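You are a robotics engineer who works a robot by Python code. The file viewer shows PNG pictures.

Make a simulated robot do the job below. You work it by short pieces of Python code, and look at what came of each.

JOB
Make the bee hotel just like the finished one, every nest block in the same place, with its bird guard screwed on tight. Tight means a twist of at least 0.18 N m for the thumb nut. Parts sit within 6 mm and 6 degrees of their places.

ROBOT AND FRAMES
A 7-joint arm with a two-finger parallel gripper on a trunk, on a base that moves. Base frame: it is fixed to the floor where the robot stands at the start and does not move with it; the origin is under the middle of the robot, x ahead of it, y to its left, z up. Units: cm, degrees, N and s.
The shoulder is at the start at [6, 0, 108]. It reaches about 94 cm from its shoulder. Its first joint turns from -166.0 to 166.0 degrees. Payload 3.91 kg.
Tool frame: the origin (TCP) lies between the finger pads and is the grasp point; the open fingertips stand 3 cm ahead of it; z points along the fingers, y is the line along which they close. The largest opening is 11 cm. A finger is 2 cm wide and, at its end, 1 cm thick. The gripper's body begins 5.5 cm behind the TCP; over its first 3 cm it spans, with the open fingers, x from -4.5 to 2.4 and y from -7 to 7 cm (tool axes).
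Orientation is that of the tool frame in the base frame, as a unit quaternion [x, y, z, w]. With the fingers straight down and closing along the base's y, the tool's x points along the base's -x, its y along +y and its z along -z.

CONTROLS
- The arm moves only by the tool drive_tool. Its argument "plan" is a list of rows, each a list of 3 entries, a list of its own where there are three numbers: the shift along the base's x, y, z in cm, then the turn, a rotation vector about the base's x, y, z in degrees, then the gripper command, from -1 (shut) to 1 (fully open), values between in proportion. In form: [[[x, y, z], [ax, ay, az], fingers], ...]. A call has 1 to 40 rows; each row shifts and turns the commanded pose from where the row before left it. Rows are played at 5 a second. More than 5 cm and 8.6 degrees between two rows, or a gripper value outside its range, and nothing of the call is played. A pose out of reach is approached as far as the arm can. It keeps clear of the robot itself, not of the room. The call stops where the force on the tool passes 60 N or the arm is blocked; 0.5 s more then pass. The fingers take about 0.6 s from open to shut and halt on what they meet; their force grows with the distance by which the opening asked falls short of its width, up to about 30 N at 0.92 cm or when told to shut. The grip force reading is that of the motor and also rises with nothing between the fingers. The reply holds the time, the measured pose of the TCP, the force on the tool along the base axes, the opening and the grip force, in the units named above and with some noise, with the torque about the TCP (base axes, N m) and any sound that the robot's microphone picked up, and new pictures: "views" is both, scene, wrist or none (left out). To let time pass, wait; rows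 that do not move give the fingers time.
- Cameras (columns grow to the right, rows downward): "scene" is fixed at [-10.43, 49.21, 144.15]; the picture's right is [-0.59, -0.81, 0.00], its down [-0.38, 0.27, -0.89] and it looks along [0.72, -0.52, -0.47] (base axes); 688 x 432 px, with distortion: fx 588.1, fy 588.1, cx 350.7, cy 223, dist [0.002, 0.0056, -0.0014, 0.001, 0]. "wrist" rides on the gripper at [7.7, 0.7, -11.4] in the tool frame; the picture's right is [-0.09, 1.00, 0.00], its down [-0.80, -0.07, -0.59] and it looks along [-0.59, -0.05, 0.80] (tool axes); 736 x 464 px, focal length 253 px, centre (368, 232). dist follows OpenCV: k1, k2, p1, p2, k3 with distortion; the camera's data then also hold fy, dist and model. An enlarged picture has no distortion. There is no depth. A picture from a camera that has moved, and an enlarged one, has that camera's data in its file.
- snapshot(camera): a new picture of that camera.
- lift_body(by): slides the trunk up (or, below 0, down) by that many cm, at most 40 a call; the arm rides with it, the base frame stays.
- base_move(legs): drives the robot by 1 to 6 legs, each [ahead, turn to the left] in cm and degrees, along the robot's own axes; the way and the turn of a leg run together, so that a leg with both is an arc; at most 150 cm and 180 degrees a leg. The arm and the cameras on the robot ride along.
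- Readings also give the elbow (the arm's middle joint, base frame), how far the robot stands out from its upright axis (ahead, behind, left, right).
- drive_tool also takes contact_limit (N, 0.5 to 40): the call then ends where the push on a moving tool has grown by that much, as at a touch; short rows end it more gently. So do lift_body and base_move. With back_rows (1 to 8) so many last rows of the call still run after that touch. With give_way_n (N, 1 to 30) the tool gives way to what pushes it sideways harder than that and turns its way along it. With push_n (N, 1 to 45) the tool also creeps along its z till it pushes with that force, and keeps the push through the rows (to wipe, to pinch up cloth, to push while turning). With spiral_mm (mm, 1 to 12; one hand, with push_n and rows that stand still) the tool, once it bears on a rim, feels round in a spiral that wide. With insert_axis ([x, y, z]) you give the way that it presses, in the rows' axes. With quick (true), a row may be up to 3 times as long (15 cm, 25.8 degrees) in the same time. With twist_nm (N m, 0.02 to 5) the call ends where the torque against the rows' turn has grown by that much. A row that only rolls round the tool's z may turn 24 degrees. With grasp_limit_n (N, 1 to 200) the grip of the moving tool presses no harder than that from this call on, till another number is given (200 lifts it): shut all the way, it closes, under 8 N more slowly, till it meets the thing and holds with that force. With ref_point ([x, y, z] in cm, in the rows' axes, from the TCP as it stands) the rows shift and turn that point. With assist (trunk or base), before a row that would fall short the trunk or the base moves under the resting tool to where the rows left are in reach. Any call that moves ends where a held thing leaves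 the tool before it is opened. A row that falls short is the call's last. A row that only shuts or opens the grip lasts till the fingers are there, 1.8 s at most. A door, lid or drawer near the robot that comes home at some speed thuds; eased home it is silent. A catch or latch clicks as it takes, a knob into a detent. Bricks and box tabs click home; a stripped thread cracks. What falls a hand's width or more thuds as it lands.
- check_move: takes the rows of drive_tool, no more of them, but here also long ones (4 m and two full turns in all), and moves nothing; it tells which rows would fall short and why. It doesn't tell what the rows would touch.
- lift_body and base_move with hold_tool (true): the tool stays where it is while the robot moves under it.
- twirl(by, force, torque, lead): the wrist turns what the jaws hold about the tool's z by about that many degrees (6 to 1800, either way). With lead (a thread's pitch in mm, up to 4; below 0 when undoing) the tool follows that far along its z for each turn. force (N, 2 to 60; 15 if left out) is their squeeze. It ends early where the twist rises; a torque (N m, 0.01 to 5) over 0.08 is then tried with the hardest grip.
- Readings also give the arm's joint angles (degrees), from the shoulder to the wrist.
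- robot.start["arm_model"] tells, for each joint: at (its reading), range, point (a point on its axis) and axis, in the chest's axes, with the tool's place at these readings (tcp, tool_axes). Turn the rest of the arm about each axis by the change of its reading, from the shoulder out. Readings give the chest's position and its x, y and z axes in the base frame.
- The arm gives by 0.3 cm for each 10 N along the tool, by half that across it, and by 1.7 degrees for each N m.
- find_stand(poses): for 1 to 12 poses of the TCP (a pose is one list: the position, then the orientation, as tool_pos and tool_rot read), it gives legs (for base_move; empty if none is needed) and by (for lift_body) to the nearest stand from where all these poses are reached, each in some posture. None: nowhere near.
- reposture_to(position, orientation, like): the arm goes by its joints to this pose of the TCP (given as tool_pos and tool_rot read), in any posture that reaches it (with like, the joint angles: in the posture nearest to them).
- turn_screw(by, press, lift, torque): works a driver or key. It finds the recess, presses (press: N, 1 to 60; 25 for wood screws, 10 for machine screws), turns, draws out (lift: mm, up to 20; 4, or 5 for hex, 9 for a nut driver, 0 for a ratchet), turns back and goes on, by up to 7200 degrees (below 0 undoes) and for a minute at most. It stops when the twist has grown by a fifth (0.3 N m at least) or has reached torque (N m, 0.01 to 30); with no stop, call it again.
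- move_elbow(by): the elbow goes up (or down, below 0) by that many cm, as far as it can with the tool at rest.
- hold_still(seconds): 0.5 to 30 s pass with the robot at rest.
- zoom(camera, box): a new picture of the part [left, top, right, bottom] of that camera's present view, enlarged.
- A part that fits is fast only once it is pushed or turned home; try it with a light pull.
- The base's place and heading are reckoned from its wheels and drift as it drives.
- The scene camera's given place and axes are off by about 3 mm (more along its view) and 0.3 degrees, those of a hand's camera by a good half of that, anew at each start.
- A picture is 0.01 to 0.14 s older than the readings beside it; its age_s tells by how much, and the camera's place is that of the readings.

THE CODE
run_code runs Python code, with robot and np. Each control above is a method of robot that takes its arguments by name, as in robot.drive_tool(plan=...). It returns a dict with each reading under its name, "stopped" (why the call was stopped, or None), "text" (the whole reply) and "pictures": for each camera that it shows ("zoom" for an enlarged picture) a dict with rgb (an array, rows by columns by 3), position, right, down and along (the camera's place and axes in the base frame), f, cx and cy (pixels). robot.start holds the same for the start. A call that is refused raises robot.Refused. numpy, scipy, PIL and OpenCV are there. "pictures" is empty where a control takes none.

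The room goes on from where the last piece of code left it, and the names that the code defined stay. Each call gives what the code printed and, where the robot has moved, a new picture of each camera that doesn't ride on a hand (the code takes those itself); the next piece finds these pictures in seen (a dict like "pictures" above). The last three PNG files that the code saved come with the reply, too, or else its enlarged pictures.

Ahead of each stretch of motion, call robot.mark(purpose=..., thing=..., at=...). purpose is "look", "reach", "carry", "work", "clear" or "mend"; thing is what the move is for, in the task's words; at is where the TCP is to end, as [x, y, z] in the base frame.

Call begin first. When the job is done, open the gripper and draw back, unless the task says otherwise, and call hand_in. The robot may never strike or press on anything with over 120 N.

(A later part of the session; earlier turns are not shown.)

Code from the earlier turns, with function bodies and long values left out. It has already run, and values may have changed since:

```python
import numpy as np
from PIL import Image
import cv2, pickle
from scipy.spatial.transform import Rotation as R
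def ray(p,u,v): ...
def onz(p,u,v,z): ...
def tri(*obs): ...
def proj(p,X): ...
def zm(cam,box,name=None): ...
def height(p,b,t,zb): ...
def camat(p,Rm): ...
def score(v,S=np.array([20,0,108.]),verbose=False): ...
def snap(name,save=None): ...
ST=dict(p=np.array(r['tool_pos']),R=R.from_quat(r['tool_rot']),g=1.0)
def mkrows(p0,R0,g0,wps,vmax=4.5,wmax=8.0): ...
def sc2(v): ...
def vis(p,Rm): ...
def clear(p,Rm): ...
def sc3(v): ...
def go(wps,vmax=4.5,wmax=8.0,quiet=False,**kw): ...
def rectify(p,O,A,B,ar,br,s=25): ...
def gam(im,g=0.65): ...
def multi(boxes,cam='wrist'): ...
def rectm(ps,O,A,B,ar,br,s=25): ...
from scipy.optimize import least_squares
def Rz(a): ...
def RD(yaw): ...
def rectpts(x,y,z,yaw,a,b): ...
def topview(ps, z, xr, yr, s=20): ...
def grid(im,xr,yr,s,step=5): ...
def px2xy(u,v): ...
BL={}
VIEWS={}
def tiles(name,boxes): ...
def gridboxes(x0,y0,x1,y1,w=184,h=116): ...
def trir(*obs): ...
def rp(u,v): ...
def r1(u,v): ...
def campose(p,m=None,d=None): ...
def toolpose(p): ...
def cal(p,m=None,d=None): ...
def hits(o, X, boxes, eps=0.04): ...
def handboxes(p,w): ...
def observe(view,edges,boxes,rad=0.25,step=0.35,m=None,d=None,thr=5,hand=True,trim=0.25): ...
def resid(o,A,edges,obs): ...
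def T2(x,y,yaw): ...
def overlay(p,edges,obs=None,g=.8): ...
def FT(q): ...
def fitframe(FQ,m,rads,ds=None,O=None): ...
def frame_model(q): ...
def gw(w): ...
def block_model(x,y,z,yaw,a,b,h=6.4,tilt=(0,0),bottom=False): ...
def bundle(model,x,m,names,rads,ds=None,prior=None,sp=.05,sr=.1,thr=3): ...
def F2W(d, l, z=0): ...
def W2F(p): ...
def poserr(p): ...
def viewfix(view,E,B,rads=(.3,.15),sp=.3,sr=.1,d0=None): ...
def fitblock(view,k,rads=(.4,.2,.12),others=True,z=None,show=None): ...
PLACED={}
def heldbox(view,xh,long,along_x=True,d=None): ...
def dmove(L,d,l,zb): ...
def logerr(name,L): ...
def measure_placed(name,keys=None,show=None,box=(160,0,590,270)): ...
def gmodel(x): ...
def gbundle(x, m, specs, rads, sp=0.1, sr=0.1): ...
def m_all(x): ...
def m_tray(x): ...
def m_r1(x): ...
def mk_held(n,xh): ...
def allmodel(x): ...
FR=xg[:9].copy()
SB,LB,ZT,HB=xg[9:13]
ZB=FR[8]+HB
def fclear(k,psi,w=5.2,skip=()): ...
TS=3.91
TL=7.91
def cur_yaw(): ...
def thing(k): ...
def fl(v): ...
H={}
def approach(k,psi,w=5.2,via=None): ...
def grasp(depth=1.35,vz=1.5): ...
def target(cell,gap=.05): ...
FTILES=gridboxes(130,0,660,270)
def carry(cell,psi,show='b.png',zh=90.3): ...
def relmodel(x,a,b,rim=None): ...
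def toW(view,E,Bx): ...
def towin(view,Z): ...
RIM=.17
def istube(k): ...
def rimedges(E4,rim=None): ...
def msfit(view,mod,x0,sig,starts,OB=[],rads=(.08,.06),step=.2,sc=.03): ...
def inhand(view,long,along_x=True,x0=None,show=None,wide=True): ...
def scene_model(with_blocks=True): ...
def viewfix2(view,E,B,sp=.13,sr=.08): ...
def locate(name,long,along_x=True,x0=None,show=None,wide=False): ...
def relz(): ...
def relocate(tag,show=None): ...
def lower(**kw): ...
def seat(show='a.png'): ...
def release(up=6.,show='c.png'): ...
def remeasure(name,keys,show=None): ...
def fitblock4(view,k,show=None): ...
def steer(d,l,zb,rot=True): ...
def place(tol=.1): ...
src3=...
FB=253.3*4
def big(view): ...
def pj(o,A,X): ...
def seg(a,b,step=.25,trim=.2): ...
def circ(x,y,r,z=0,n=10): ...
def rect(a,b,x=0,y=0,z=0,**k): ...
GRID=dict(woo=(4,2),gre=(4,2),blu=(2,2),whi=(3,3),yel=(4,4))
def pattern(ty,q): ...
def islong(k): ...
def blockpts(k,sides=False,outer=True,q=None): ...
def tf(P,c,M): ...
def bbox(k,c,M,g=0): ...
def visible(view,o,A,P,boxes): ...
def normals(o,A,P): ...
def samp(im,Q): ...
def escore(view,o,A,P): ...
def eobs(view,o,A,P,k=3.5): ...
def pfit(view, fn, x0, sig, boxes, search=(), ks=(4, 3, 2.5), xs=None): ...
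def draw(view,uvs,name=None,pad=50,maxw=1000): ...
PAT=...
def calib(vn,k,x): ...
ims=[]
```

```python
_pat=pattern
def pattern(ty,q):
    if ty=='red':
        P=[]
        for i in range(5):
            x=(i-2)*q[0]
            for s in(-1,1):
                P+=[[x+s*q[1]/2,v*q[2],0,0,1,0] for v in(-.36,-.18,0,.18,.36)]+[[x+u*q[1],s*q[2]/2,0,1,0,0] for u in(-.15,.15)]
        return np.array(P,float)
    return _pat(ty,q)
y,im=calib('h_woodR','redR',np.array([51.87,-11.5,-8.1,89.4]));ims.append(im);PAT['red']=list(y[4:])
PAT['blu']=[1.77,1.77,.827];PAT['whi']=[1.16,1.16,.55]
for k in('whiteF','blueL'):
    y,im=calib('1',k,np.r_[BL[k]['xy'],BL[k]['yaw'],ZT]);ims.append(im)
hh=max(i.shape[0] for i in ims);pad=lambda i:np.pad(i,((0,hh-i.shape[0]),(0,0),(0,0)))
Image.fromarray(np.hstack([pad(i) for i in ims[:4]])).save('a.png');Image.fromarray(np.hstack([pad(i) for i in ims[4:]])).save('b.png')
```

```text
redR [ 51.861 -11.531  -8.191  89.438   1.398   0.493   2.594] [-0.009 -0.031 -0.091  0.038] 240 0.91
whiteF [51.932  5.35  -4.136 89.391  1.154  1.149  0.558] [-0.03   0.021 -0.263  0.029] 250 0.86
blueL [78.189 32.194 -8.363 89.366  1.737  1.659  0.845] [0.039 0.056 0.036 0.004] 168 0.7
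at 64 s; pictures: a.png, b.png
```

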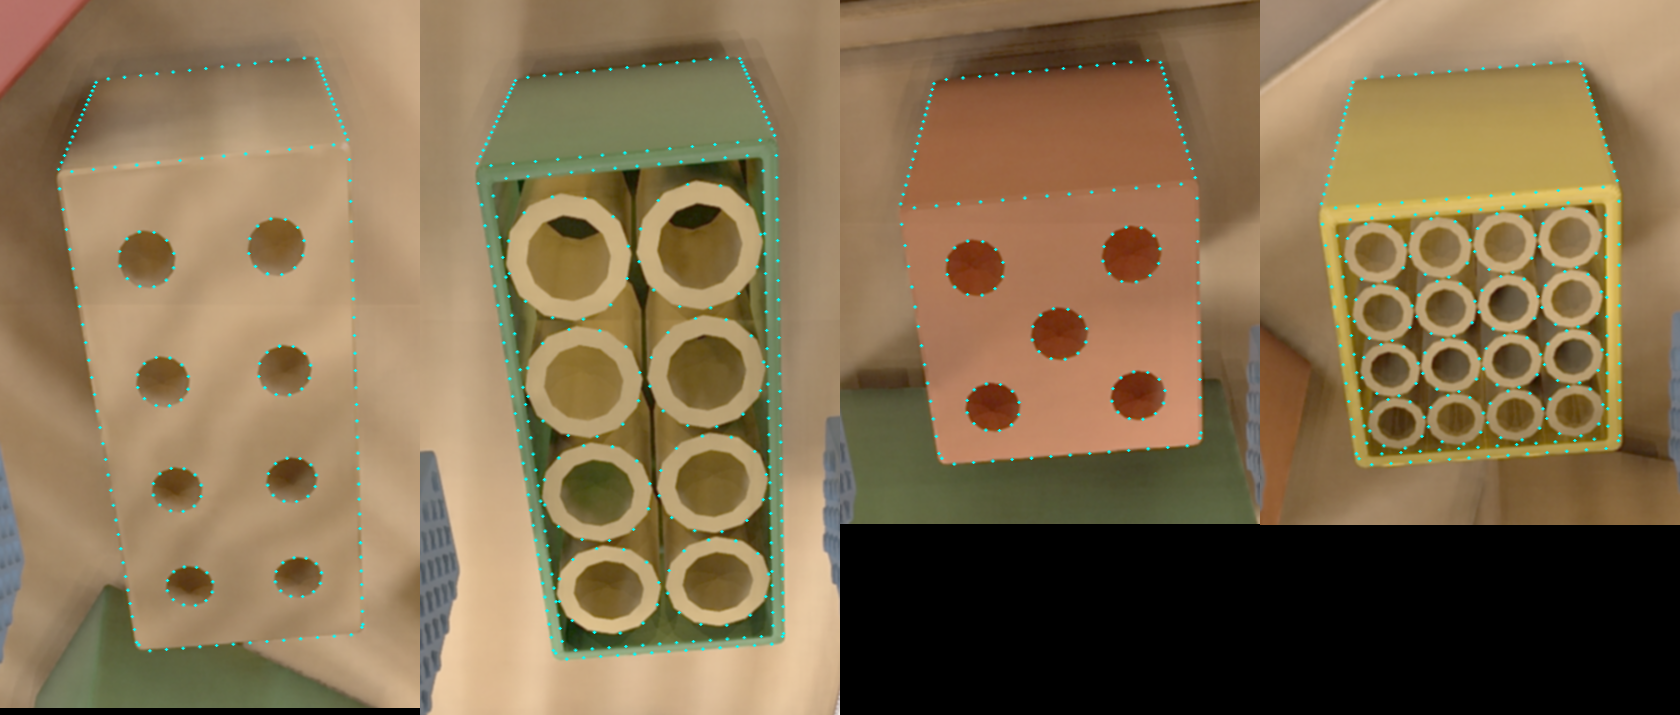

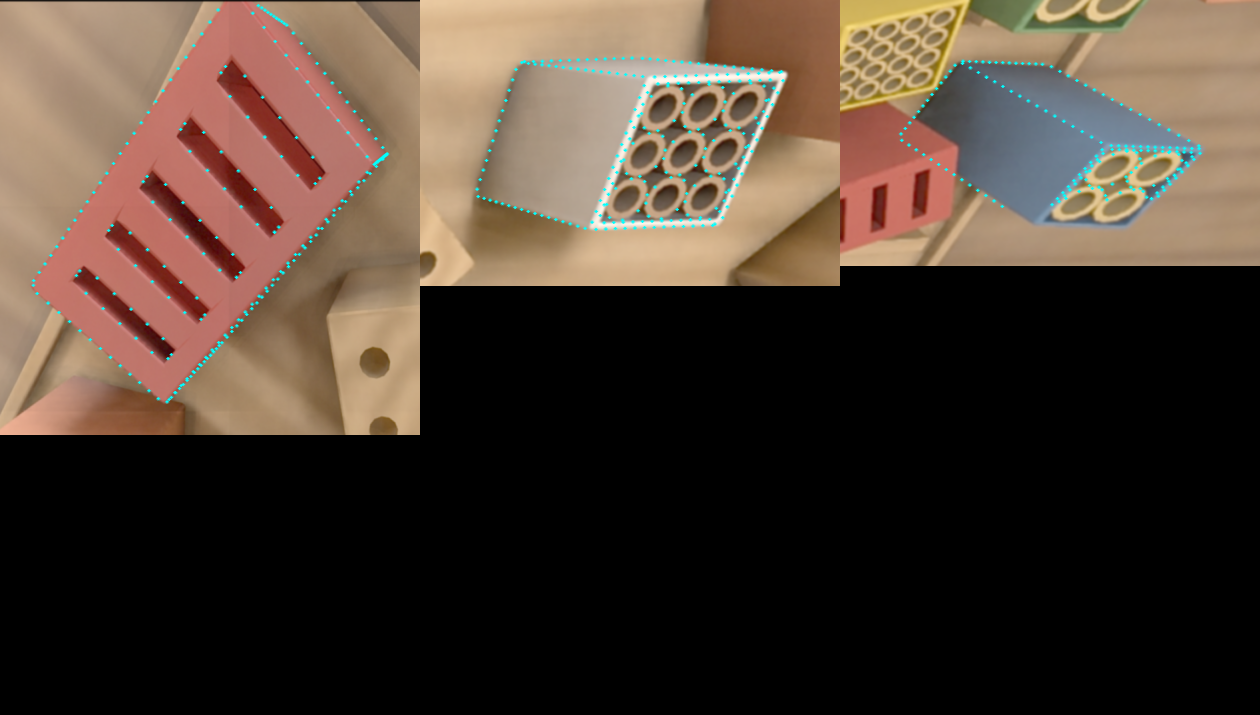

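```python
src4='''
PAT.update(woo=[1.792,1.792,.385],gre=[1.77,1.77,.827],ora=[1.046,1.046,.385],yel=[.857,.857,.412],whi=[1.155,1.155,.555],blu=[1.77,1.77,.827],red=[1.396,.493,2.594])
BP={}
def bp(k,sides):
    key=(k[:3],sides)
    if key not in BP: BP[key]=blockpts(k,sides)
    return BP[key]
FLIP=np.diag([1.,-1,-1])
def heldpose(view,x):
    t,Rm=view.setdefault('tp',toolpose(view['ps'][0]));return t+Rm.apply(x[:3]),(Rm*R.from_rotvec(x[3:],degrees=True)).as_matrix()@FLIP
def inhand(view,long=None,along_x=True,x0=None,show=None,wide=True):
    k=H['k'];o,A=campose(view['ps'][0]);x0=np.array(x0,float);x0[1]=.025;P=bp(k,True)
    fn=lambda x:(o,A,tf(P,*heldpose(view,x)))
    x,n,q,uv=pfit(view,fn,x0,[.3,.06,.2 if wide else .08,.4,.8,.8],[bbox(k,*heldpose(view,x0))],[[(0,.42,.035),(2,.3 if wide else .1,.1)],[(1,.08,.04),(5,1.5,.5)]])
    H['uv']=uv
    if show: draw(view,[uv],show)
    return x,(n,q)
def fitblock4(view,k,show=None):
    b=BL[k];o,A=campose(view['ps'][0]);x0=np.r_[b['xy'],b['yaw'],89.42];P=bp(k,True)
    OB=[bbox(k2,np.r_[b2['xy'],89.42],Rz(b2['yaw']).as_matrix()) for k2,b2 in BL.items() if np.linalg.norm(b2['xy']-b['xy'])<14]
    fn=lambda x:(o,A,tf(P,np.array([x[0],x[1],x[3]]),Rz(x[2]).as_matrix()))
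    x,n,q,uv=pfit(view,fn,x0,[.6,.6,2.5,.09],OB,[[(0,.7,.05),(1,.7,.05)],[(2,2.5,.5),(0,.05,.05),(1,.05,.05)]])
    if show: draw(view,[uv],show,pad=120,maxw=600)
    return x,n,q
def framepts():
    q=np.r_[FR,0,0,FR[5],FR[5],FR[7],FR[5],FR[5]];E,B=frame_model(q);return np.vstack([seg(a,b,step=.22) for a,b in E]),B
def ppose(k,d,l,yaw):
    v=PLACED[k];return F2W(d,l,ZB),Rz(FR[2]+yaw+(90 if v['cell'][3]==2 else 0)).as_matrix()
def survey(name,extra=[],loose=(),show=None,store=True):
    view=VIEWS[name];FP,FBX=framepts();keys=list(PLACED);p0=view['ps'][0]
    X0={k:np.array([PLACED[k][q] for q in('d','l','yaw')]) for k in keys}
    boxes=FBX+list(extra)+[bbox(k,*ppose(k,*X0[k])) for k in keys]
    Pw={k:tf(bp(k,False),*ppose(k,*X0[k])) for k in keys}
    Pall=np.vstack([FP]+[Pw[k] for k in keys if k not in loose])
    d,n,q,uv=pfit(view,lambda d:(*campose(p0,None,d),Pall),np.zeros(6),[.13]*3+[.08]*3,boxes,[[(0,.35,.05),(1,.35,.05)],[(2,.25,.05)],[(0,.05,.025),(1,.05,.025),(2,.05,.05)]])
    o,A=campose(p0,None,d);XS=dict(X0)
    for k in loose:
        XS[k],n2,q2,_=pfit(view,lambda x:(o,A,tf(bp(k,False),*ppose(k,*x))),X0[k],[.3,.3,2],boxes,[[(0,.5,.04),(1,.5,.04)],[(2,3,.5),(0,.04,.04),(1,.04,.04)]])
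    vk=[k for k in keys if visible(view,o,A,Pw[k],boxes).sum()>25]
    def fn(x): return (*campose(p0,None,x[:6]),np.vstack([FP]+[tf(bp(k,False),*ppose(k,*x[6+3*i:9+3*i])) for i,k in enumerate(vk)]))
    x0=np.concatenate([np.zeros(6)]+[X0[k] for k in vk]);xs=np.concatenate([d]+[XS[k] for k in vk])
    sig=np.concatenate([[.13]*3+[.08]*3]+[[.3,.3,2] if k in loose else [.04,.04,.4] for k in vk])
    boxes=FBX+list(extra)+[bbox(k,*ppose(k,*XS[k])) for k in keys]
    x,n,q,uv=pfit(view,fn,x0,sig,boxes,ks=(5,3,2.5),xs=xs)
    mv={}
    for i,k in enumerate(vk):
        y=x[6+3*i:9+3*i]
        if k in loose or np.abs(y-X0[k])[:2].max()>.04: mv[k]=(fl(y),fl(y-X0[k]))
        if store: PLACED[k].update(d=y[0],l=y[1],yaw=y[2])
    print(' ',name,'fix',x[:3],n,q,mv)
    if show: draw(view,[uv],show)
    return x[:6],uv,q
def locate(name,long=None,along_x=True,x0=None,show=None,wide=False):
    view=VIEWS[name];k=H['k'];xh,n=inhand(view,x0=x0,wide=wide);c,M=heldpose(view,xh)
    d,uv,q=survey(name,[bbox(k,c,M,.22)])
    o=view['ps'][0]['position'];Rd=R.from_rotvec(d[3:],degrees=True);c=o+d[:3]+Rd.apply(c-o);M=Rd.as_matrix()@M;bot=c-M[:,2]*HB
    yaw=(np.degrees(np.arctan2(M[1,0],M[0,0]))-FR[2]+45)%90-45;tilt=np.degrees(np.cross([0,0,1.],M[:,2]))
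    print('  inhand',xh,n,'| top',fl(W2F(c)),'bottom',fl(W2F(bot)),'z',round(bot[2],2),'yaw',round(yaw,2),'tilt',fl(tilt[:2]))
    if show: draw(view,[uv,H['uv']],show)
    return dict(xh=xh,d=d,top=c,bot=bot,yaw=yaw,tilt=tilt,q=min(q,n[1]))
def remeasure(name,keys,show=None): return survey(name,loose=keys,show=show)
'''
exec(src4)
keepP={k:dict(v) for k,v in PLACED.items()}
PLACED.pop('yellowF');PLACED.pop('orangeL')
survey('r1',loose=['woodR'])
PLACED['yellowF']=dict(keepP['yellowF'],l=10.0);survey('r_yellowF',loose=['yellowF'])
hk=H['k'];H['k']='orangeL'
for n in('c_orangeL','d_orangeL','s_orangeL'): locate(n,x0=[.1,0,1.6,0,0,0],wide=True)
H['k']=hk
PLACED['orangeL']=keepP['orangeL'];survey('r_orangeL',loose=['orangeL'],show='a.png')
H['L']=locate('c_greenR',x0=H['xh'],show='b.png');H['xh']=H['L']['xh'];print(PLACED)
```

```text
r1 fix [0.016 0.059 0.13 ] 643 0.75 {'woodR': ([2.02, 3.9, -0.02], [-0.01, -0.06, -0.14])}
  r_yellowF fix [ 0.002  0.036 -0.056] 932 0.71 {'yellowF': ([2.07, 9.83, -0.49], [0.09, -0.17, -0.14])}
  c_orangeL fix [-0.071  0.101 -0.099] 678 0.72 {}
  inhand [ 0.046  0.018  1.632 -0.034  0.504  0.42 ] (139, 0.88) | top [2.67, 14.42] bottom [2.67, 14.42] z 90.25 yaw -0.39 tilt [-0.03, 0.01]
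  d_orangeL fix [-0.054  0.001 -0.032] 501 0.77 {}
  inhand [ 0.07   0.018  1.593 -0.081  0.232  0.387] (139, 0.66) | top [2.21, 14.12] bottom [2.17, 14.13] z 83.53 yaw -0.36 tilt [0.04, -0.32]
  s_orangeL fix [-0.136  0.071 -0.064] 516 0.72 {}
  inhand [ 0.098  0.018  1.547 -0.192  0.36   0.358] (139, 0.7) | top [2.1, 13.84] bottom [2.1, 13.78] z 83.25 yaw -0.43 tilt [0.5, -0.01]
  r_orangeL fix [ 0.058  0.076 -0.021] 884 0.76 {'yellowF': ([2.05, 9.87, -0.51], [-0.02, 0.05, 0.01]), 'orangeL': ([2.1, 13.92, -0.53], [0.1, -0.13, -0.03])}
  c_greenR fix [ 0.044 -0.047 -0.087] 517 0.71 {'woodR': ([1.99, 3.9, -0.07], [-0.06, 0.01, 0.11])}
  inhand [ 0.075  0.011  1.822  0.042 -0.101 -0.031] (229, 0.84) | top [6.39, 4.6] bottom [6.4, 4.64] z 90.22 yaw 0.19 tilt [-0.33, -0.03]
{'woodR': {'d': np.float64(1.9874759055401712), 'l': np.float64(3.8992235447621764), 'yaw': np.float64(-0.06890827705684635), 'a': np.float64(3.8572772158995714), 'b': np.float64(7.849728290489855), 'cell': (1, 1, 1, 2)}, 'yellowF': {'d': np.float64(2.05355284755984), 'l': np.float64(9.874745182118017), 'yaw': np.float64(-0.5119342016823345), 'a': np.float64(3.8572772158995714), 'b': np.float64(3.8572772158995714), 'cell': (1, 3, 1, 1)}, 'orangeL': {'d': np.float64(2.0972093776451612), 'l': np.float64(13.924349547878585), 'yaw': np.float64(-0.527780839116394), 'a': np.float64(3.8572772158995714), 'b': np.float64(3.8572772158995714), 'cell': (1, 4, 1, 1)}}
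at 64 s; pictures: a.png, b.png
```

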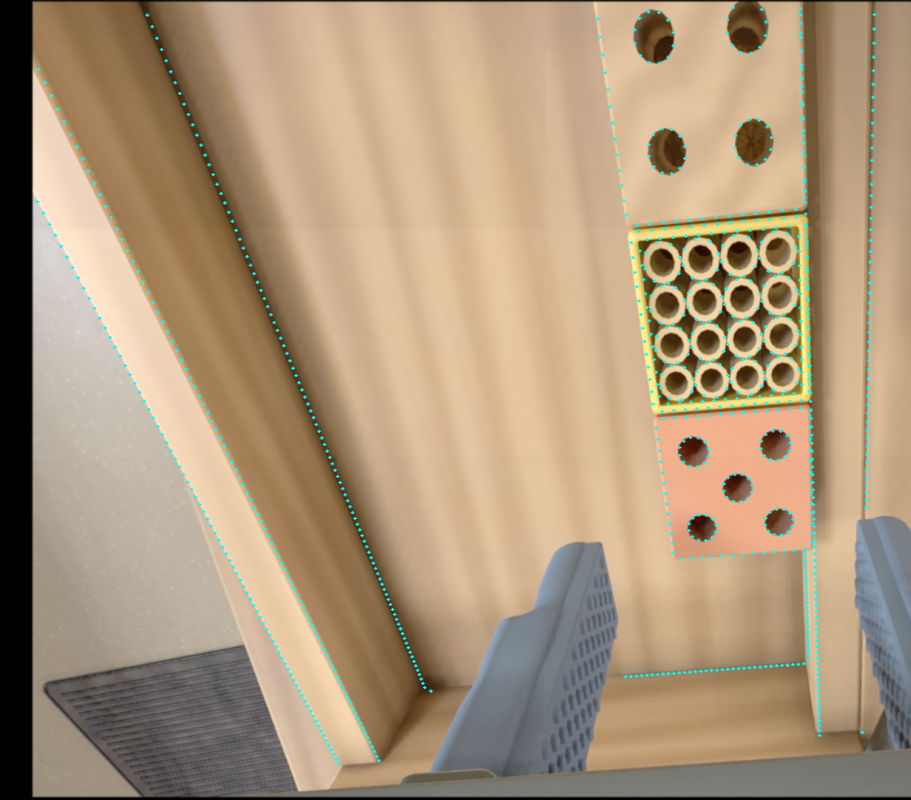

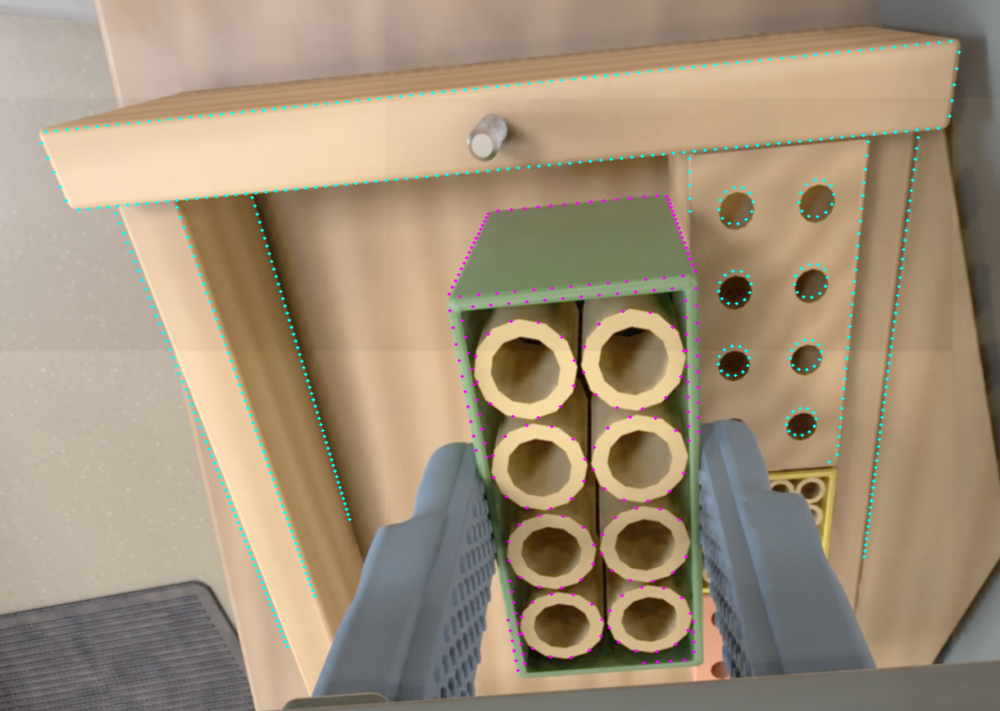

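```python
def target(cell,gap=.02,quiet=False):
    r0,c0,nr,nc=cell;a=TL if nr==2 else TS;b=TL if nc==2 else TS;top=0.;left=-.03
    for k,v in PLACED.items():
        r1,c1,mr,mc=v['cell'];aa=TL if mr==2 else TS;bb=TL if mc==2 else TS;s=abs(np.sin(np.radians(v['yaw'])))
        if r1+mr==r0 and c1<c0+nc and c1+mc>c0: top=max(top,v['d']+aa/2+s*bb/2*.7)
        if c1+mc==c0 and r1<r0+nr and r1+mr>r0: left=max(left,v['l']+bb/2+s*aa/2*.7)
    nd=FR[3]/2+(r0-1+nr/2-2)*4;nl=FR[4]/2+(c0-1+nc/2-3)*4
    d=max(top+gap+a/2,nd-.22);l=max(left+gap+b/2,nl-.3);rd=rl=None
    if r0+nr==5: d=(top+FR[3]-.03)/2;rd=round(float(FR[3]-.03-top-a)/2,2)
    if c0+nc==7: l=(left+FR[4]-.06)/2;rl=round(float(FR[4]-.06-left-b)/2,2)
    if not quiet: print('  cell',cell,'top',round(top,2),'left',round(left,2),'target',round(d,2),round(l,2),'nominal',round(nd,2),round(nl,2),'play',rd,rl)
    return dict(d=d,l=l,rd=rd,rl=rl,cell=cell,a=LB if nr==2 else SB,b=LB if nc==2 else SB,od=0 if rd is not None else .35,ol=0 if rl is not None else .35)
def relocate(tag,show=None):
    n=tag+'_'+H['k'];tiles(n,FTILES);H['L']=locate(n,x0=H['xh'],show=show);logerr(n,H['L']);H['T']=target(H['T']['cell']);return H['L']
H['T']=target(H['T']['cell'])
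place()
```

```text
cell (2, 1, 1, 2) top 3.95 left -0.03 target 5.92 3.95 nominal 6.08 4.08 play None None
t 65.6 stop None pos [58.51, -29.77, 93.03] err [-0.161 -0.221  0.036] rerr [-0.49  -0.038  0.32 ] F [-0.6, 0.5, 0.2] w 3.82 30.0 J [-2.7, 34.7, -42.2, 116.7, 35.0, 41.6, 18.8]
  d_greenR fix [ 0.055 -0.09   0.009] 454 0.73 {}
  inhand [ 0.072  0.013  1.823 -0.102 -0.465  0.011] (238, 0.73) | top [6.25, 4.17] bottom [6.24, 4.26] z 85.0 yaw 0.14 tilt [-0.78, -0.22]
  true-cmd [-0.078 -0.334  0.221] read-cmd [-0.161 -0.221  0.036] pic-cmd [-0.132 -0.244  0.211]
  cell (2, 1, 1, 2) top 3.91 left -0.03 target 5.88 3.95 nominal 6.08 4.08 play None None
seat move [ 0.322  0.284 -0.623]
t 66.5 stop None pos [58.81, -29.66, 92.61] err [-0.183 -0.396  0.24 ] rerr [-0.146 -0.176 -0.052] F [-2.3, -0.4, 3.8] w 3.82 29.9 J [-2.2, 35.5, -41.4, 116.3, 35.9, 41.7, 19.0]
  s_greenR fix [-0.036 -0.044 -0.012] 418 0.78 {'woodR': ([1.9, 3.94, -0.01], [-0.05, 0.02, -0.02])}
  inhand [ 0.092  0.014  1.789  0.101  0.022 -0.031] (238, 0.65) | top [5.88, 3.99] bottom [5.88, 3.96] z 84.5 yaw -0.35 tilt [0.31, 0.07]
  true-cmd [-0.056 -0.431  0.308] read-cmd [-0.183 -0.396  0.24 ] pic-cmd [-0.014 -0.38   0.315]
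  cell (2, 1, 1, 2) top 3.86 left -0.03 target 5.86 3.95 nominal 6.08 4.08 play None None
  off target [-0.008  0.032] release z 84.42
t 68.8 stop None pos [59.04, -29.55, 98.51] err [ 0.047 -0.286  0.14 ] rerr [-0.134 -0.337  0.022] F [0.4, -0.2, 0.4] w 5.13 0.0 J [-6.6, 29.5, -46.6, 114.2, 29.1, 48.6, 24.5]
  r_greenR fix [ 0.182  0.004 -0.126] 833 0.8 {'woodR': ([1.94, 4.03, -0.17], [0.03, 0.09, -0.16]), 'greenR': ([6.35, 4.23, -1.26], [0.48, 0.25, -0.91])}
at 69 s; pictures: scene, a.png, c.png
```

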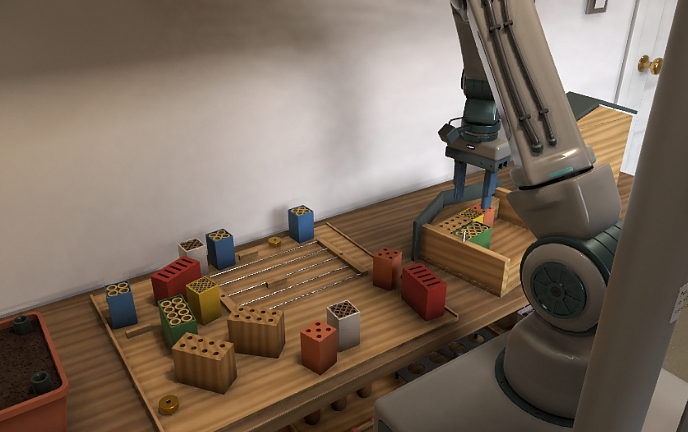

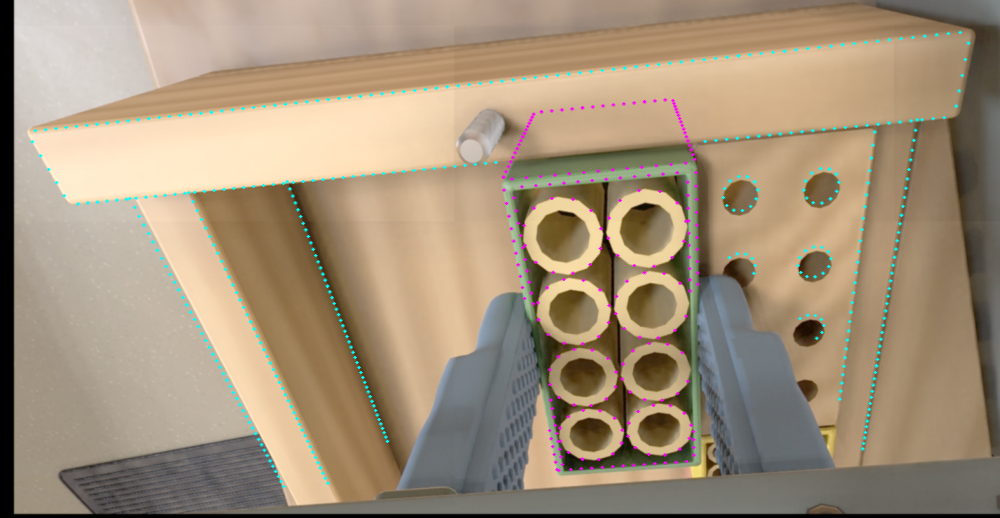

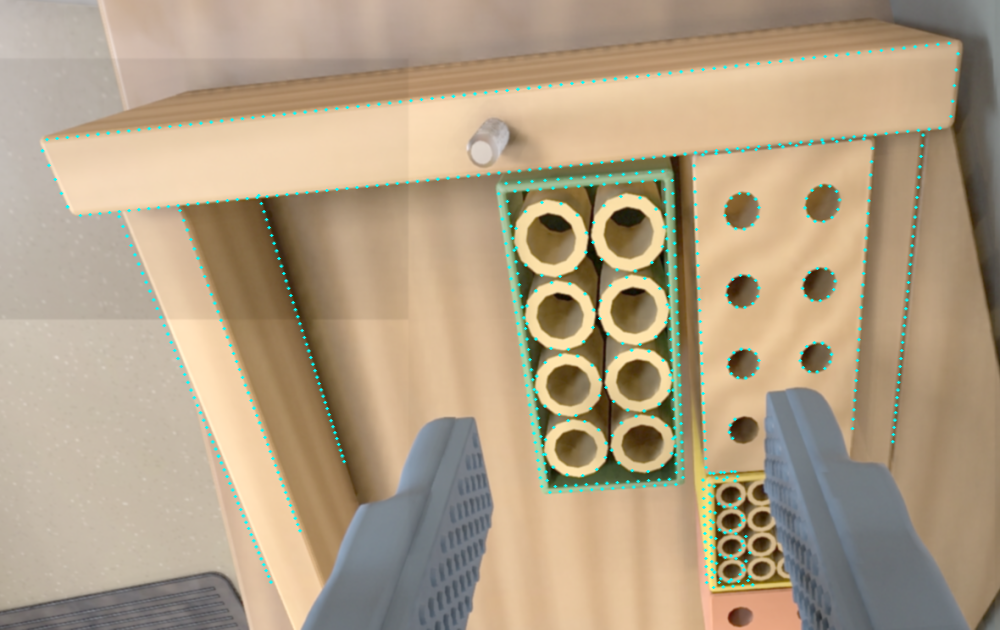

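```python
PD={(1,1):2.0,(2,1):5.96,(3,1):9.94,(1,2):4.0,(2,2):7.96}
PL={(1,1):1.97,(2,1):5.95,(1,2):3.97,(3,1):9.91,(4,1):13.87,(5,1):17.83,(4,2):15.87}
OVR={}
def target(cell,quiet=False):
    r0,c0,nr,nc=cell;a=7.9 if nr==2 else 3.9;b=7.9 if nc==2 else 3.9;top=0.;left=-.04;right=FR[4]-.04;bot=FR[3]-.02
    for k,v in PLACED.items():
        r1,c1,mr,mc=v['cell'];aa=7.9 if mr==2 else 3.9;bb=7.9 if mc==2 else 3.9;s=abs(np.sin(np.radians(v['yaw'])))
        if c1<c0+nc and c1+mc>c0 and r1+mr==r0: top=max(top,v['d']+aa/2+s*bb/2)
        if r1<r0+nr and r1+mr>r0:
            if c1+mc==c0: left=max(left,v['l']+bb/2+s*aa/2)
            if c1==c0+nc: right=min(right,v['l']-bb/2-s*aa/2)
    rd=rl=None
    if r0+nr==5: d=(top+bot)/2;rd=round(float(bot-top-a)/2,2);od=0
    else: d=PD[(r0,nr)];od=max(0,top+a/2-d)+.35
    if right-left<b+1.2: l=(left+right)/2;rl=round(float(right-left-b)/2,2);ol=0
    else: l=OVR.get(cell,PL.get((c0,nc)));ol=max(0,left+b/2+.35-l)
    if not quiet: print('  cell',cell,'top',round(top,2),'left',round(left,2),'target',round(d,2),round(l,2),'offsets',round(od,2),round(ol,2),'play',rd,rl)
    return dict(d=d,l=l,rd=rd,rl=rl,cell=cell,a=LB if nr==2 else SB,b=LB if nc==2 else SB,od=od,ol=ol)
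def lower(**kw):
    T=H['T'];mv,R1=steer(T['d']+max(0,T['od']-.1),T['l']+max(0,T['ol']-.08),relz()+.35);p0=ST['p'].copy()
    r=go([(p0+mv*[.8,.8,.25],R1,None,1.8),(p0+mv,None,None,1.8),(p0+mv,None)],**kw)
    relocate('d');return not r['stopped']
def seat(show='a.png',dd=0,dl=0):
    T=H['T'];mv,R1=steer(T['d']+dd,T['l']+dl,relz()-.05,rot=abs(H['L']['yaw'])>.4);print('seat move',mv);p0=ST['p'].copy()
    r=go([(p0+mv,R1,None,.4),(p0+mv,None),(p0+mv,None)]);H['F']=np.array(r.get('mean force',r['wrist_force']))
    L=relocate('s',show);T=H['T'];m=W2F((L['top']+L['bot'])/2)-[T['d'],T['l']];print('  off target',m,'release z',round(relz(),2),'force',H['F']);return m
def release(up=6.,show='c.png'):
    k=H['k'];T=H['T'];L=H['L'];p0=ST['p'].copy();robot.mark(purpose='clear',thing=thing(k),at=fl(p0+[0,0,up]))
    r=go([(p0,None,gw(4.25)),(p0,None),(p0+[0,0,up],None,gw(5.2),3.1)])
    m=W2F((L['top']+L['bot'])/2);PLACED[k]=dict(d=m[0],l=m[1],yaw=L['yaw'],a=T['a'],b=T['b'],cell=T['cell'])
    tiles('r_'+k,FTILES);remeasure('r_'+k,[k]+H.get('pushed',[]),show)
def locate(name,long=None,along_x=True,x0=None,show=None,wide=False):
    view=VIEWS[name];k=H['k'];xh,n=inhand(view,x0=x0,wide=wide);c,M=heldpose(view,xh)
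    d,uv,q=survey(name,[bbox(k,c,M,.22)],loose=H.get('pushed',[]) if name[0]=='s' else ())
    o=view['ps'][0]['position'];Rd=R.from_rotvec(d[3:],degrees=True);c=o+d[:3]+Rd.apply(c-o);M=Rd.as_matrix()@M;bot=c-M[:,2]*HB
    yaw=(np.degrees(np.arctan2(M[1,0],M[0,0]))-FR[2]+45)%90-45;tilt=np.degrees(np.cross([0,0,1.],M[:,2]))
    print('  inhand',xh,n,'| top',fl(W2F(c)),'bottom',fl(W2F(bot)),'z',round(bot[2],2),'yaw',round(yaw,2),'tilt',fl(tilt[:2]))
    if show: draw(view,[uv,H['uv']],show)
    return dict(xh=xh,d=d,top=c,bot=bot,yaw=yaw,tilt=tilt,q=min(q,n[1]))
_carry=carry
def carry(cell,psi,show='b.png',zh=90.3):
    k=H['k'];T=target(cell);H['T']=T;H['ppsi']=psi;H['pushed']=[];xh=H['xh'];R1=RD(FR[2]+psi)
    off=R1.apply(xh[:3]+[0,0,HB])
    hov=F2W(T['d']+T['od'],T['l']+T['ol'],zh)-off+[0,.26,-.12]
    robot.mark(purpose='carry',thing=thing(k),at=fl(F2W(T['d'],T['l'],ZB+3.2)))
    p0=ST['p'].copy();y0=cur_yaw();u=hov-p0;u[2]=0;n=np.linalg.norm(u);u/=n;zc=hov[2]+2.6
    wps=[(p0+[0,0,1.5],None,None,1.5),(p0+[0,0,7.3],None,None,3),(np.r_[(p0+u*2.5)[:2],zc],RD(y0+np.clip(FR[2]+psi-y0,-5,5))),(np.r_[(hov-u*2.2)[:2],zc],R1,None,4.2),(np.r_[hov[:2],zc-.5],None),(hov,None,None,1.1),(hov,None)]
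    r=go(wps);del BL[k]
    assert not r['stopped']
    relocate('c',show);H['xh']=H['L']['xh']
OVR[(3,2,1,1)]=6.35
if approach('blueL',-8.4) and grasp(1.3):
    carry((3,2,1,1),0)
```

```text
t 72.5 stop None pos [77.76, 31.98, 94.04] err [-0.39  -0.158  0.34 ] rerr [-0.008 -0.114  0.025] F [-0.5, 0.1, -0.4] w 5.13 0.0 J [-43.4, 61.0, -21.0, 52.3, 19.6, 69.4, 33.2]
blueL fit [78.413 32.541 -8.941 89.442] 197 0.81 shift [0.263 0.404] -0.54
t 74.2 stop None pos [78.6, 32.64, 90.91] err [-0.129 -0.182  0.12 ] rerr [ 0.105 -0.123  0.014] F [-0.8, -0.1, 1.2] w 3.83 30.0 J [-42.8, 65.3, -20.5, 48.5, 20.0, 68.8, 34.7]
in hand [ 0.127  0.017  1.608  0.137  0.148 -0.286] (152, 0.75) depth 1.39
  cell (3, 2, 1, 1) top 8.39 left -0.04 target 9.94 6.35 offsets 0.75 0 play None None
t 79.3 stop None pos [54.44, -32.69, 98.14] err [-0.216 -0.311 -0.042] rerr [ 0.131 -0.22  -0.217] F [0.7, 0.2, -0.2] w 3.83 30.0 J [10.6, 23.2, -32.0, 118.1, 18.0, 43.4, -63.1]
  c_blueL fix [ 0.039  0.171 -0.077] 712 0.74 {}
  inhand [ 0.113  0.021  1.63   0.193  0.251 -0.39 ] (154, 0.75) | top [10.82, 6.46] bottom [10.82, 6.48] z 90.19 yaw 0.33 tilt [-0.13, -0.03]
  true-cmd [-0.13  -0.4    0.035] read-cmd [-0.216 -0.311 -0.042] pic-cmd [-0.178 -0.562  0.106]
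  cell (3, 2, 1, 1) top 8.39 left -0.04 target 9.94 6.35 offsets 0.75 0 play None None
at 79 s; pictures: scene, a.png, b.png
```

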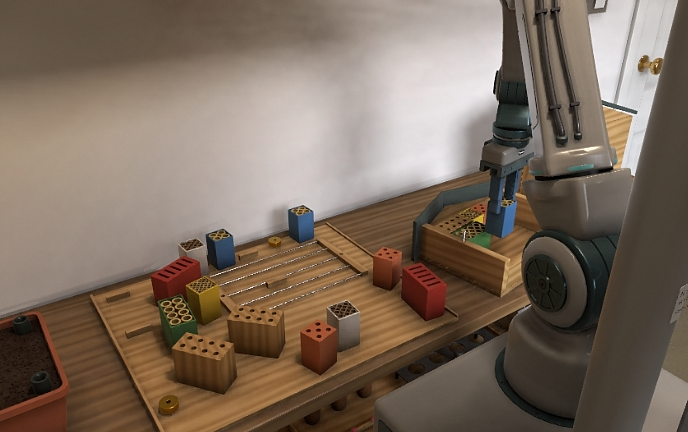

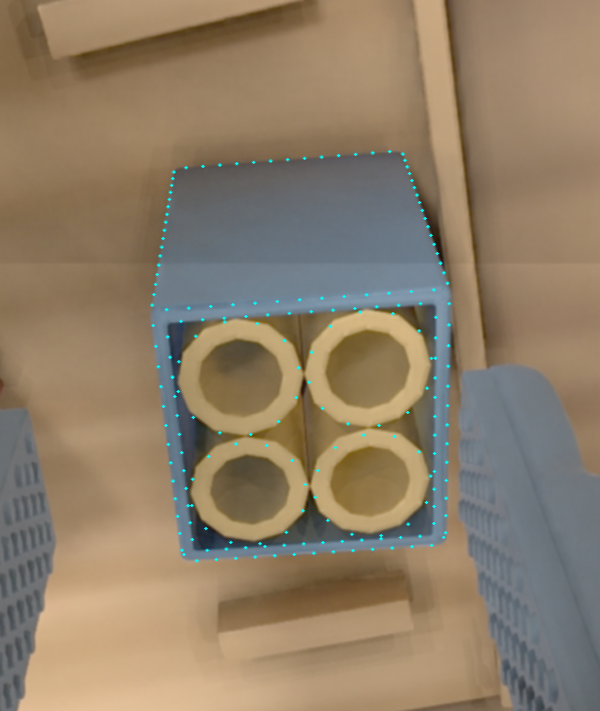

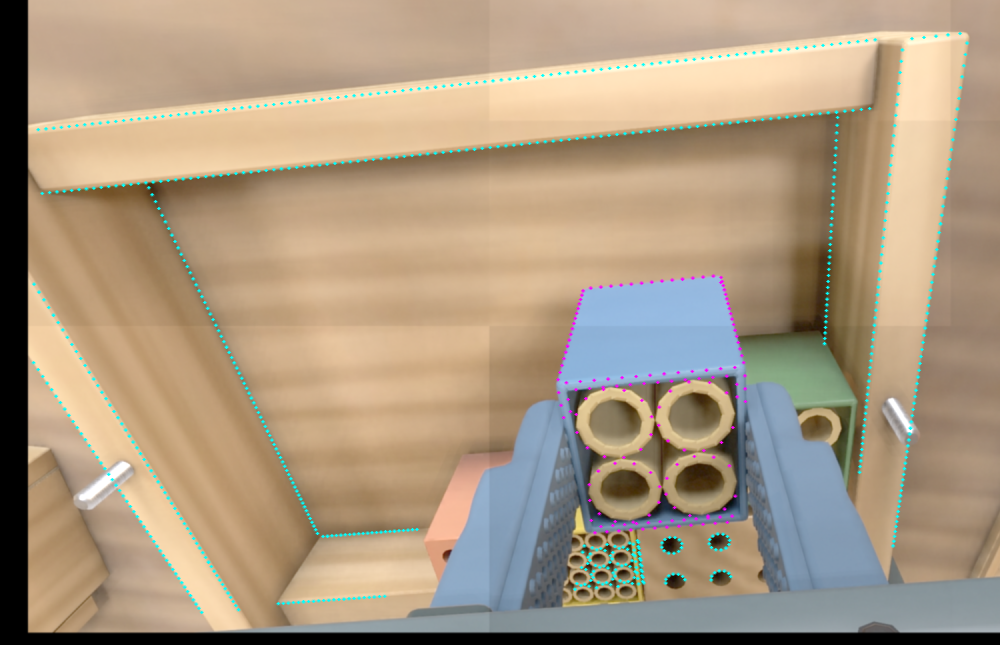

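```python
y,im=calib('h_blueL','blueL',H['x']);pp=(y[4]+y[5])/2;PAT['blu']=[pp,pp,y[6]];BP.clear()
def relz():
    T=H['T'];depth=3-H['xh'][2];ob=0
    ax=0 if abs(H['ppsi'])==90 else 1
    for s in(-1,1):
        c=np.array([T['d'],T['l']]);c[ax]+=s*2.7;h=np.array([1.3,1.3]);h[ax]=.8
        if c[1]-h[1]<0 or c[1]+h[1]>FR[4]: ob=max(ob,FR[6])
        if c[0]-h[0]<0 or c[0]+h[0]>FR[3]: ob=max(ob,FR[7])
        for v in PLACED.values():
            if abs(v['d']-c[0])<h[0]+v['a']/2 and abs(v['l']-c[1])<h[1]+v['b']/2: ob=max(ob,ZB)
    return max(FR[8]+.1,ob+.17+depth-HB)
H['L']=locate('c_blueL',x0=H['xh'],wide=True);H['xh']=H['L']['xh'];print(relz())
H['pushed']=['greenR']
if lower():
    m=seat(dd=.02)
```

```text
blueL [78.411 32.539 -9.047 89.438  1.65   1.704  0.826] [-0.002 -0.002 -0.106 -0.004] 182 0.87
  c_blueL fix [ 0.036  0.176 -0.086] 736 0.79 {'yellowF': ([2.01, 9.95, -0.55], [-0.03, 0.05, -0.02])}
  inhand [ 0.173  0.022  1.587  0.195 -0.27  -0.327] (156, 0.87) | top [10.88, 6.46] bottom [10.82, 6.48] z 90.23 yaw 0.28 tilt [-0.07, -0.55]
83.14571178486663
t 80.5 stop None pos [54.91, -32.34, 91.53] err [-0.008 -0.112  0.079] rerr [ 0.097 -0.494  0.006] F [-0.2, -0.3, -0.9] w 3.83 30.3 J [14.9, 30.7, -26.4, 120.1, 24.2, 34.3, -67.7]
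  d_blueL fix [ 0.093  0.009 -0.113] 388 0.96 {}
  inhand [ 0.168  0.021  1.598  0.225 -0.33  -0.248] (156, 0.83) | top [10.38, 6.26] bottom [10.31, 6.27] z 83.42 yaw 0.17 tilt [-0.06, -0.6]
  true-cmd [ 0.071 -0.274 -0.041] read-cmd [-0.008 -0.112  0.079] pic-cmd [-0.028 -0.284  0.068]
  cell (3, 2, 1, 1) top 8.34 left -0.04 target 9.94 6.35 offsets 0.7 0 play None None
seat move [ 0.392 -0.027 -0.322]
t 81.4 stop None pos [55.21, -32.38, 91.19] err [-0.1   -0.126  0.061] rerr [ 0.097 -0.494  0.006] F [-0.4, 0.0, -0.7] w 3.83 30.2 J [15.1, 31.4, -26.0, 119.4, 24.4, 34.2, -67.6]
  s_blueL fix [ 0.096 -0.083 -0.   ] 393 0.94 {'greenR': ([6.11, 4.21, -0.05], [-0.2, 0.01, 1.09])}
  inhand [ 0.175  0.021  1.581  0.208 -0.361 -0.27 ] (156, 0.87) | top [10.09, 6.4] bottom [10.02, 6.41] z 83.2 yaw 0.27 tilt [-0.02, -0.66]
  true-cmd [-0.012 -0.344  0.048] read-cmd [-0.1   -0.126  0.061] pic-cmd [-0.115 -0.269  0.044]
  cell (3, 2, 1, 1) top 8.07 left -0.04 target 9.94 6.35 offsets 0.43 0 play None None
  off target [0.115 0.055] release z 83.15 force [ 0.32  0.02 -0.42]
at 81 s; pictures: scene, a.png
```

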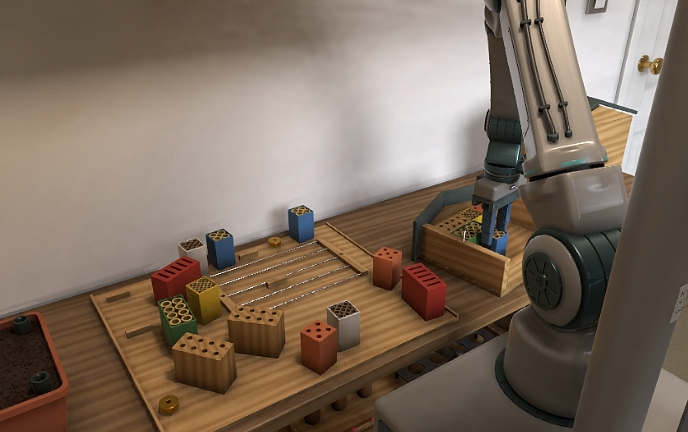

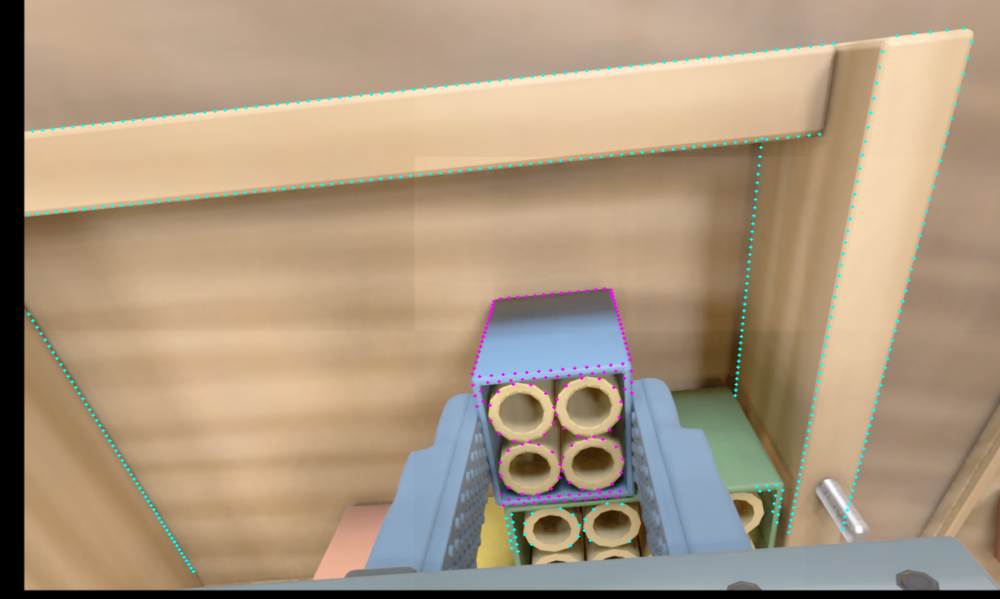

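```python
PAT['blu']=[1.70,1.70,.826];BP.clear()
m=seat(dd=-.06,show=None)
if abs(m[0])<.12 and np.hypot(*H['F'][:2])<2.5:
    release()
    print({k:fl([v['d'],v['l'],v['yaw']]) for k,v in PLACED.items()})
    target((3,1,2,1))
```

```text
seat move [ 0.165  0.081 -0.106]
t 82.1 stop None pos [55.32, -32.34, 91.23] err [-0.155 -0.167  0.207] rerr [ 0.089 -0.379  0.006] F [0.3, -0.5, 1.8] w 3.83 30.0 J [14.8, 31.6, -26.1, 119.2, 24.3, 34.3, -67.2]
  s_blueL fix [ 0.122 -0.064 -0.138] 386 0.86 {'greenR': ([5.98, 4.18, 0.74], [-0.13, -0.03, 0.79])}
  inhand [ 0.164  0.019  1.611  0.205 -0.29  -0.266] (156, 0.85) | top [9.91, 6.33] bottom [9.85, 6.35] z 83.11 yaw 0.26 tilt [-0.06, -0.53]
  true-cmd [-0.013 -0.333  0.088] read-cmd [-0.155 -0.167  0.207] pic-cmd [-0.137 -0.286  0.224]
  cell (3, 2, 1, 1) top 7.98 left -0.04 target 9.94 6.35 offsets 0.35 0 play None None
  off target [-0.063 -0.008] release z 83.15 force [-0.71 -0.33  1.56]
t 83.8 stop None pos [55.42, -32.5, 97.15] err [-0.055 -0.327  0.127] rerr [ 0.072 -0.151  0.12 ] F [0.1, 0.5, 0.8] w 5.18 0.2 J [11.4, 25.0, -30.1, 117.1, 18.4, 42.5, -62.3]
  r_blueL fix [ 0.031 -0.008 -0.045] 1044 0.79 {'greenR': ([5.96, 4.19, 0.64], [-0.02, 0.01, -0.11]), 'blueL': ([9.86, 6.34, 0.16], [-0.01, -0.01, -0.1])}
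{'woodR': [1.92, 3.99, -0.18], 'yellowF': [2.0, 9.95, -0.53], 'orangeL': [2.1, 13.92, -0.53], 'greenR': [5.96, 4.19, 0.64], 'blueL': [9.86, 6.34, 0.16]}
  cell (3, 1, 2, 1) top 7.95 left -0.04 target 12.05 2.17 offsets 0 0 play 0.14 0.26
at 84 s; pictures: scene, c.png
```

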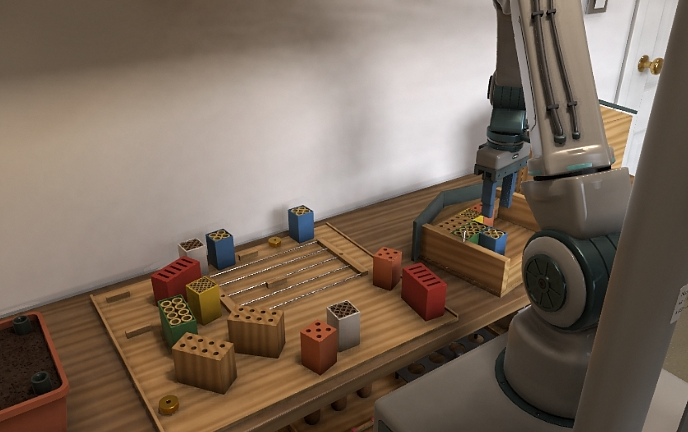

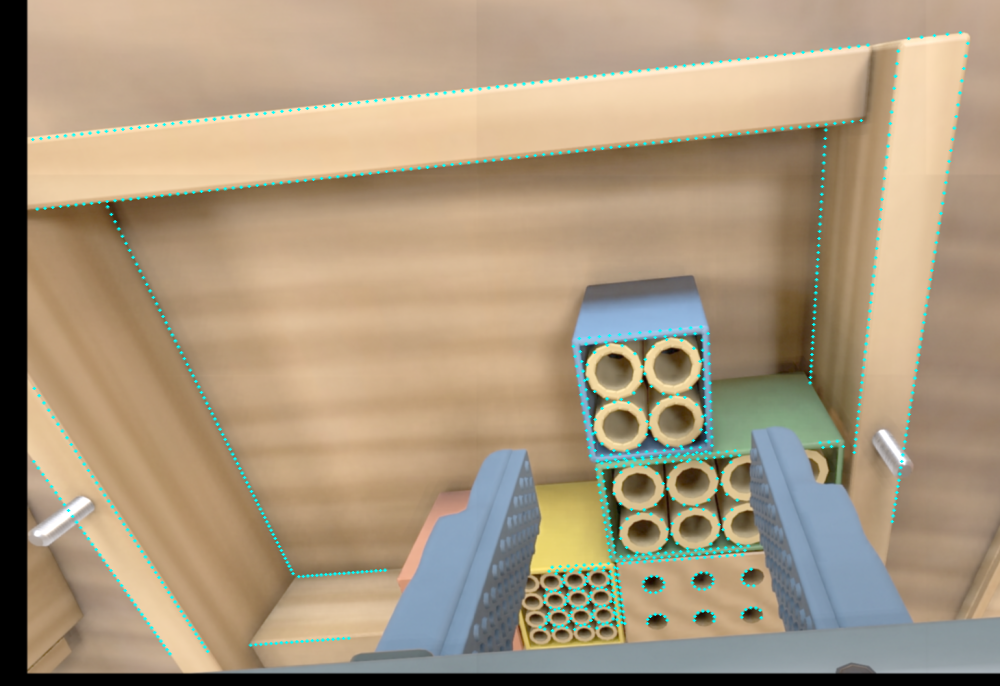

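```python
_target=target
def target(cell,quiet=False):
    T=_target(cell,quiet)
    if T['rd'] is not None: T['od']=.2
    return T
if approach('redR',-8.1) and grasp(1.3):
    carry((3,1,2,1),0,zh=90.35)
```

```text
t 85.7 stop None pos [52.02, -11.67, 93.77] err [ 0.131 -0.183  0.07 ] rerr [ 0.106 -0.122  0.076] F [0.0, 0.0, -1.0] w 5.18 0.0 J [-19.1, 15.8, -30.8, 140.0, 18.0, 27.2, -19.6]
redR fit [ 51.976 -11.378  -8.378  89.447] 203 0.96 shift [0.087 0.109] -0.32
t 87.4 stop None pos [51.69, -11.3, 90.99] err [-0.086 -0.22   0.014] rerr [ 0.098 -0.237 -0.027] F [0.8, -0.1, -0.1] w 3.84 29.5 J [-15.2, 19.8, -26.2, 141.2, 23.6, 22.4, -24.1]
in hand [-0.107  0.007  1.771 -0.272  0.356  0.085] (155, 0.97) depth 1.23
  cell (3, 1, 2, 1) top 7.95 left -0.04 target 12.05 2.17 offsets 0 0 play 0.14 0.26
t 90.2 stop None pos [52.17, -28.78, 98.72] err [-0.092 -0.276  0.325] rerr [-0.089 -0.351  0.126] F [0.1, 0.2, -1.1] w 3.84 29.7 J [-0.3, 18.7, -40.1, 125.7, 18.5, 41.0, -62.0]
  c_redR fix [ 0.092 -0.029 -0.094] 449 0.79 {}
  inhand [-0.113  0.009  1.774 -0.31   0.454  0.07 ] (155, 0.96) | top [12.17, 2.28] bottom [12.18, 2.27] z 90.41 yaw -0.06 tilt [0.13, 0.11]
  true-cmd [ 0.074 -0.358  0.181] read-cmd [-0.092 -0.276  0.325] pic-cmd [-0.022 -0.313  0.273]
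  cell (3, 1, 2, 1) top 7.95 left -0.04 target 12.05 2.19 offsets 0 0 play 0.14 0.28
at 90 s; pictures: scene, a.png, b.png
```

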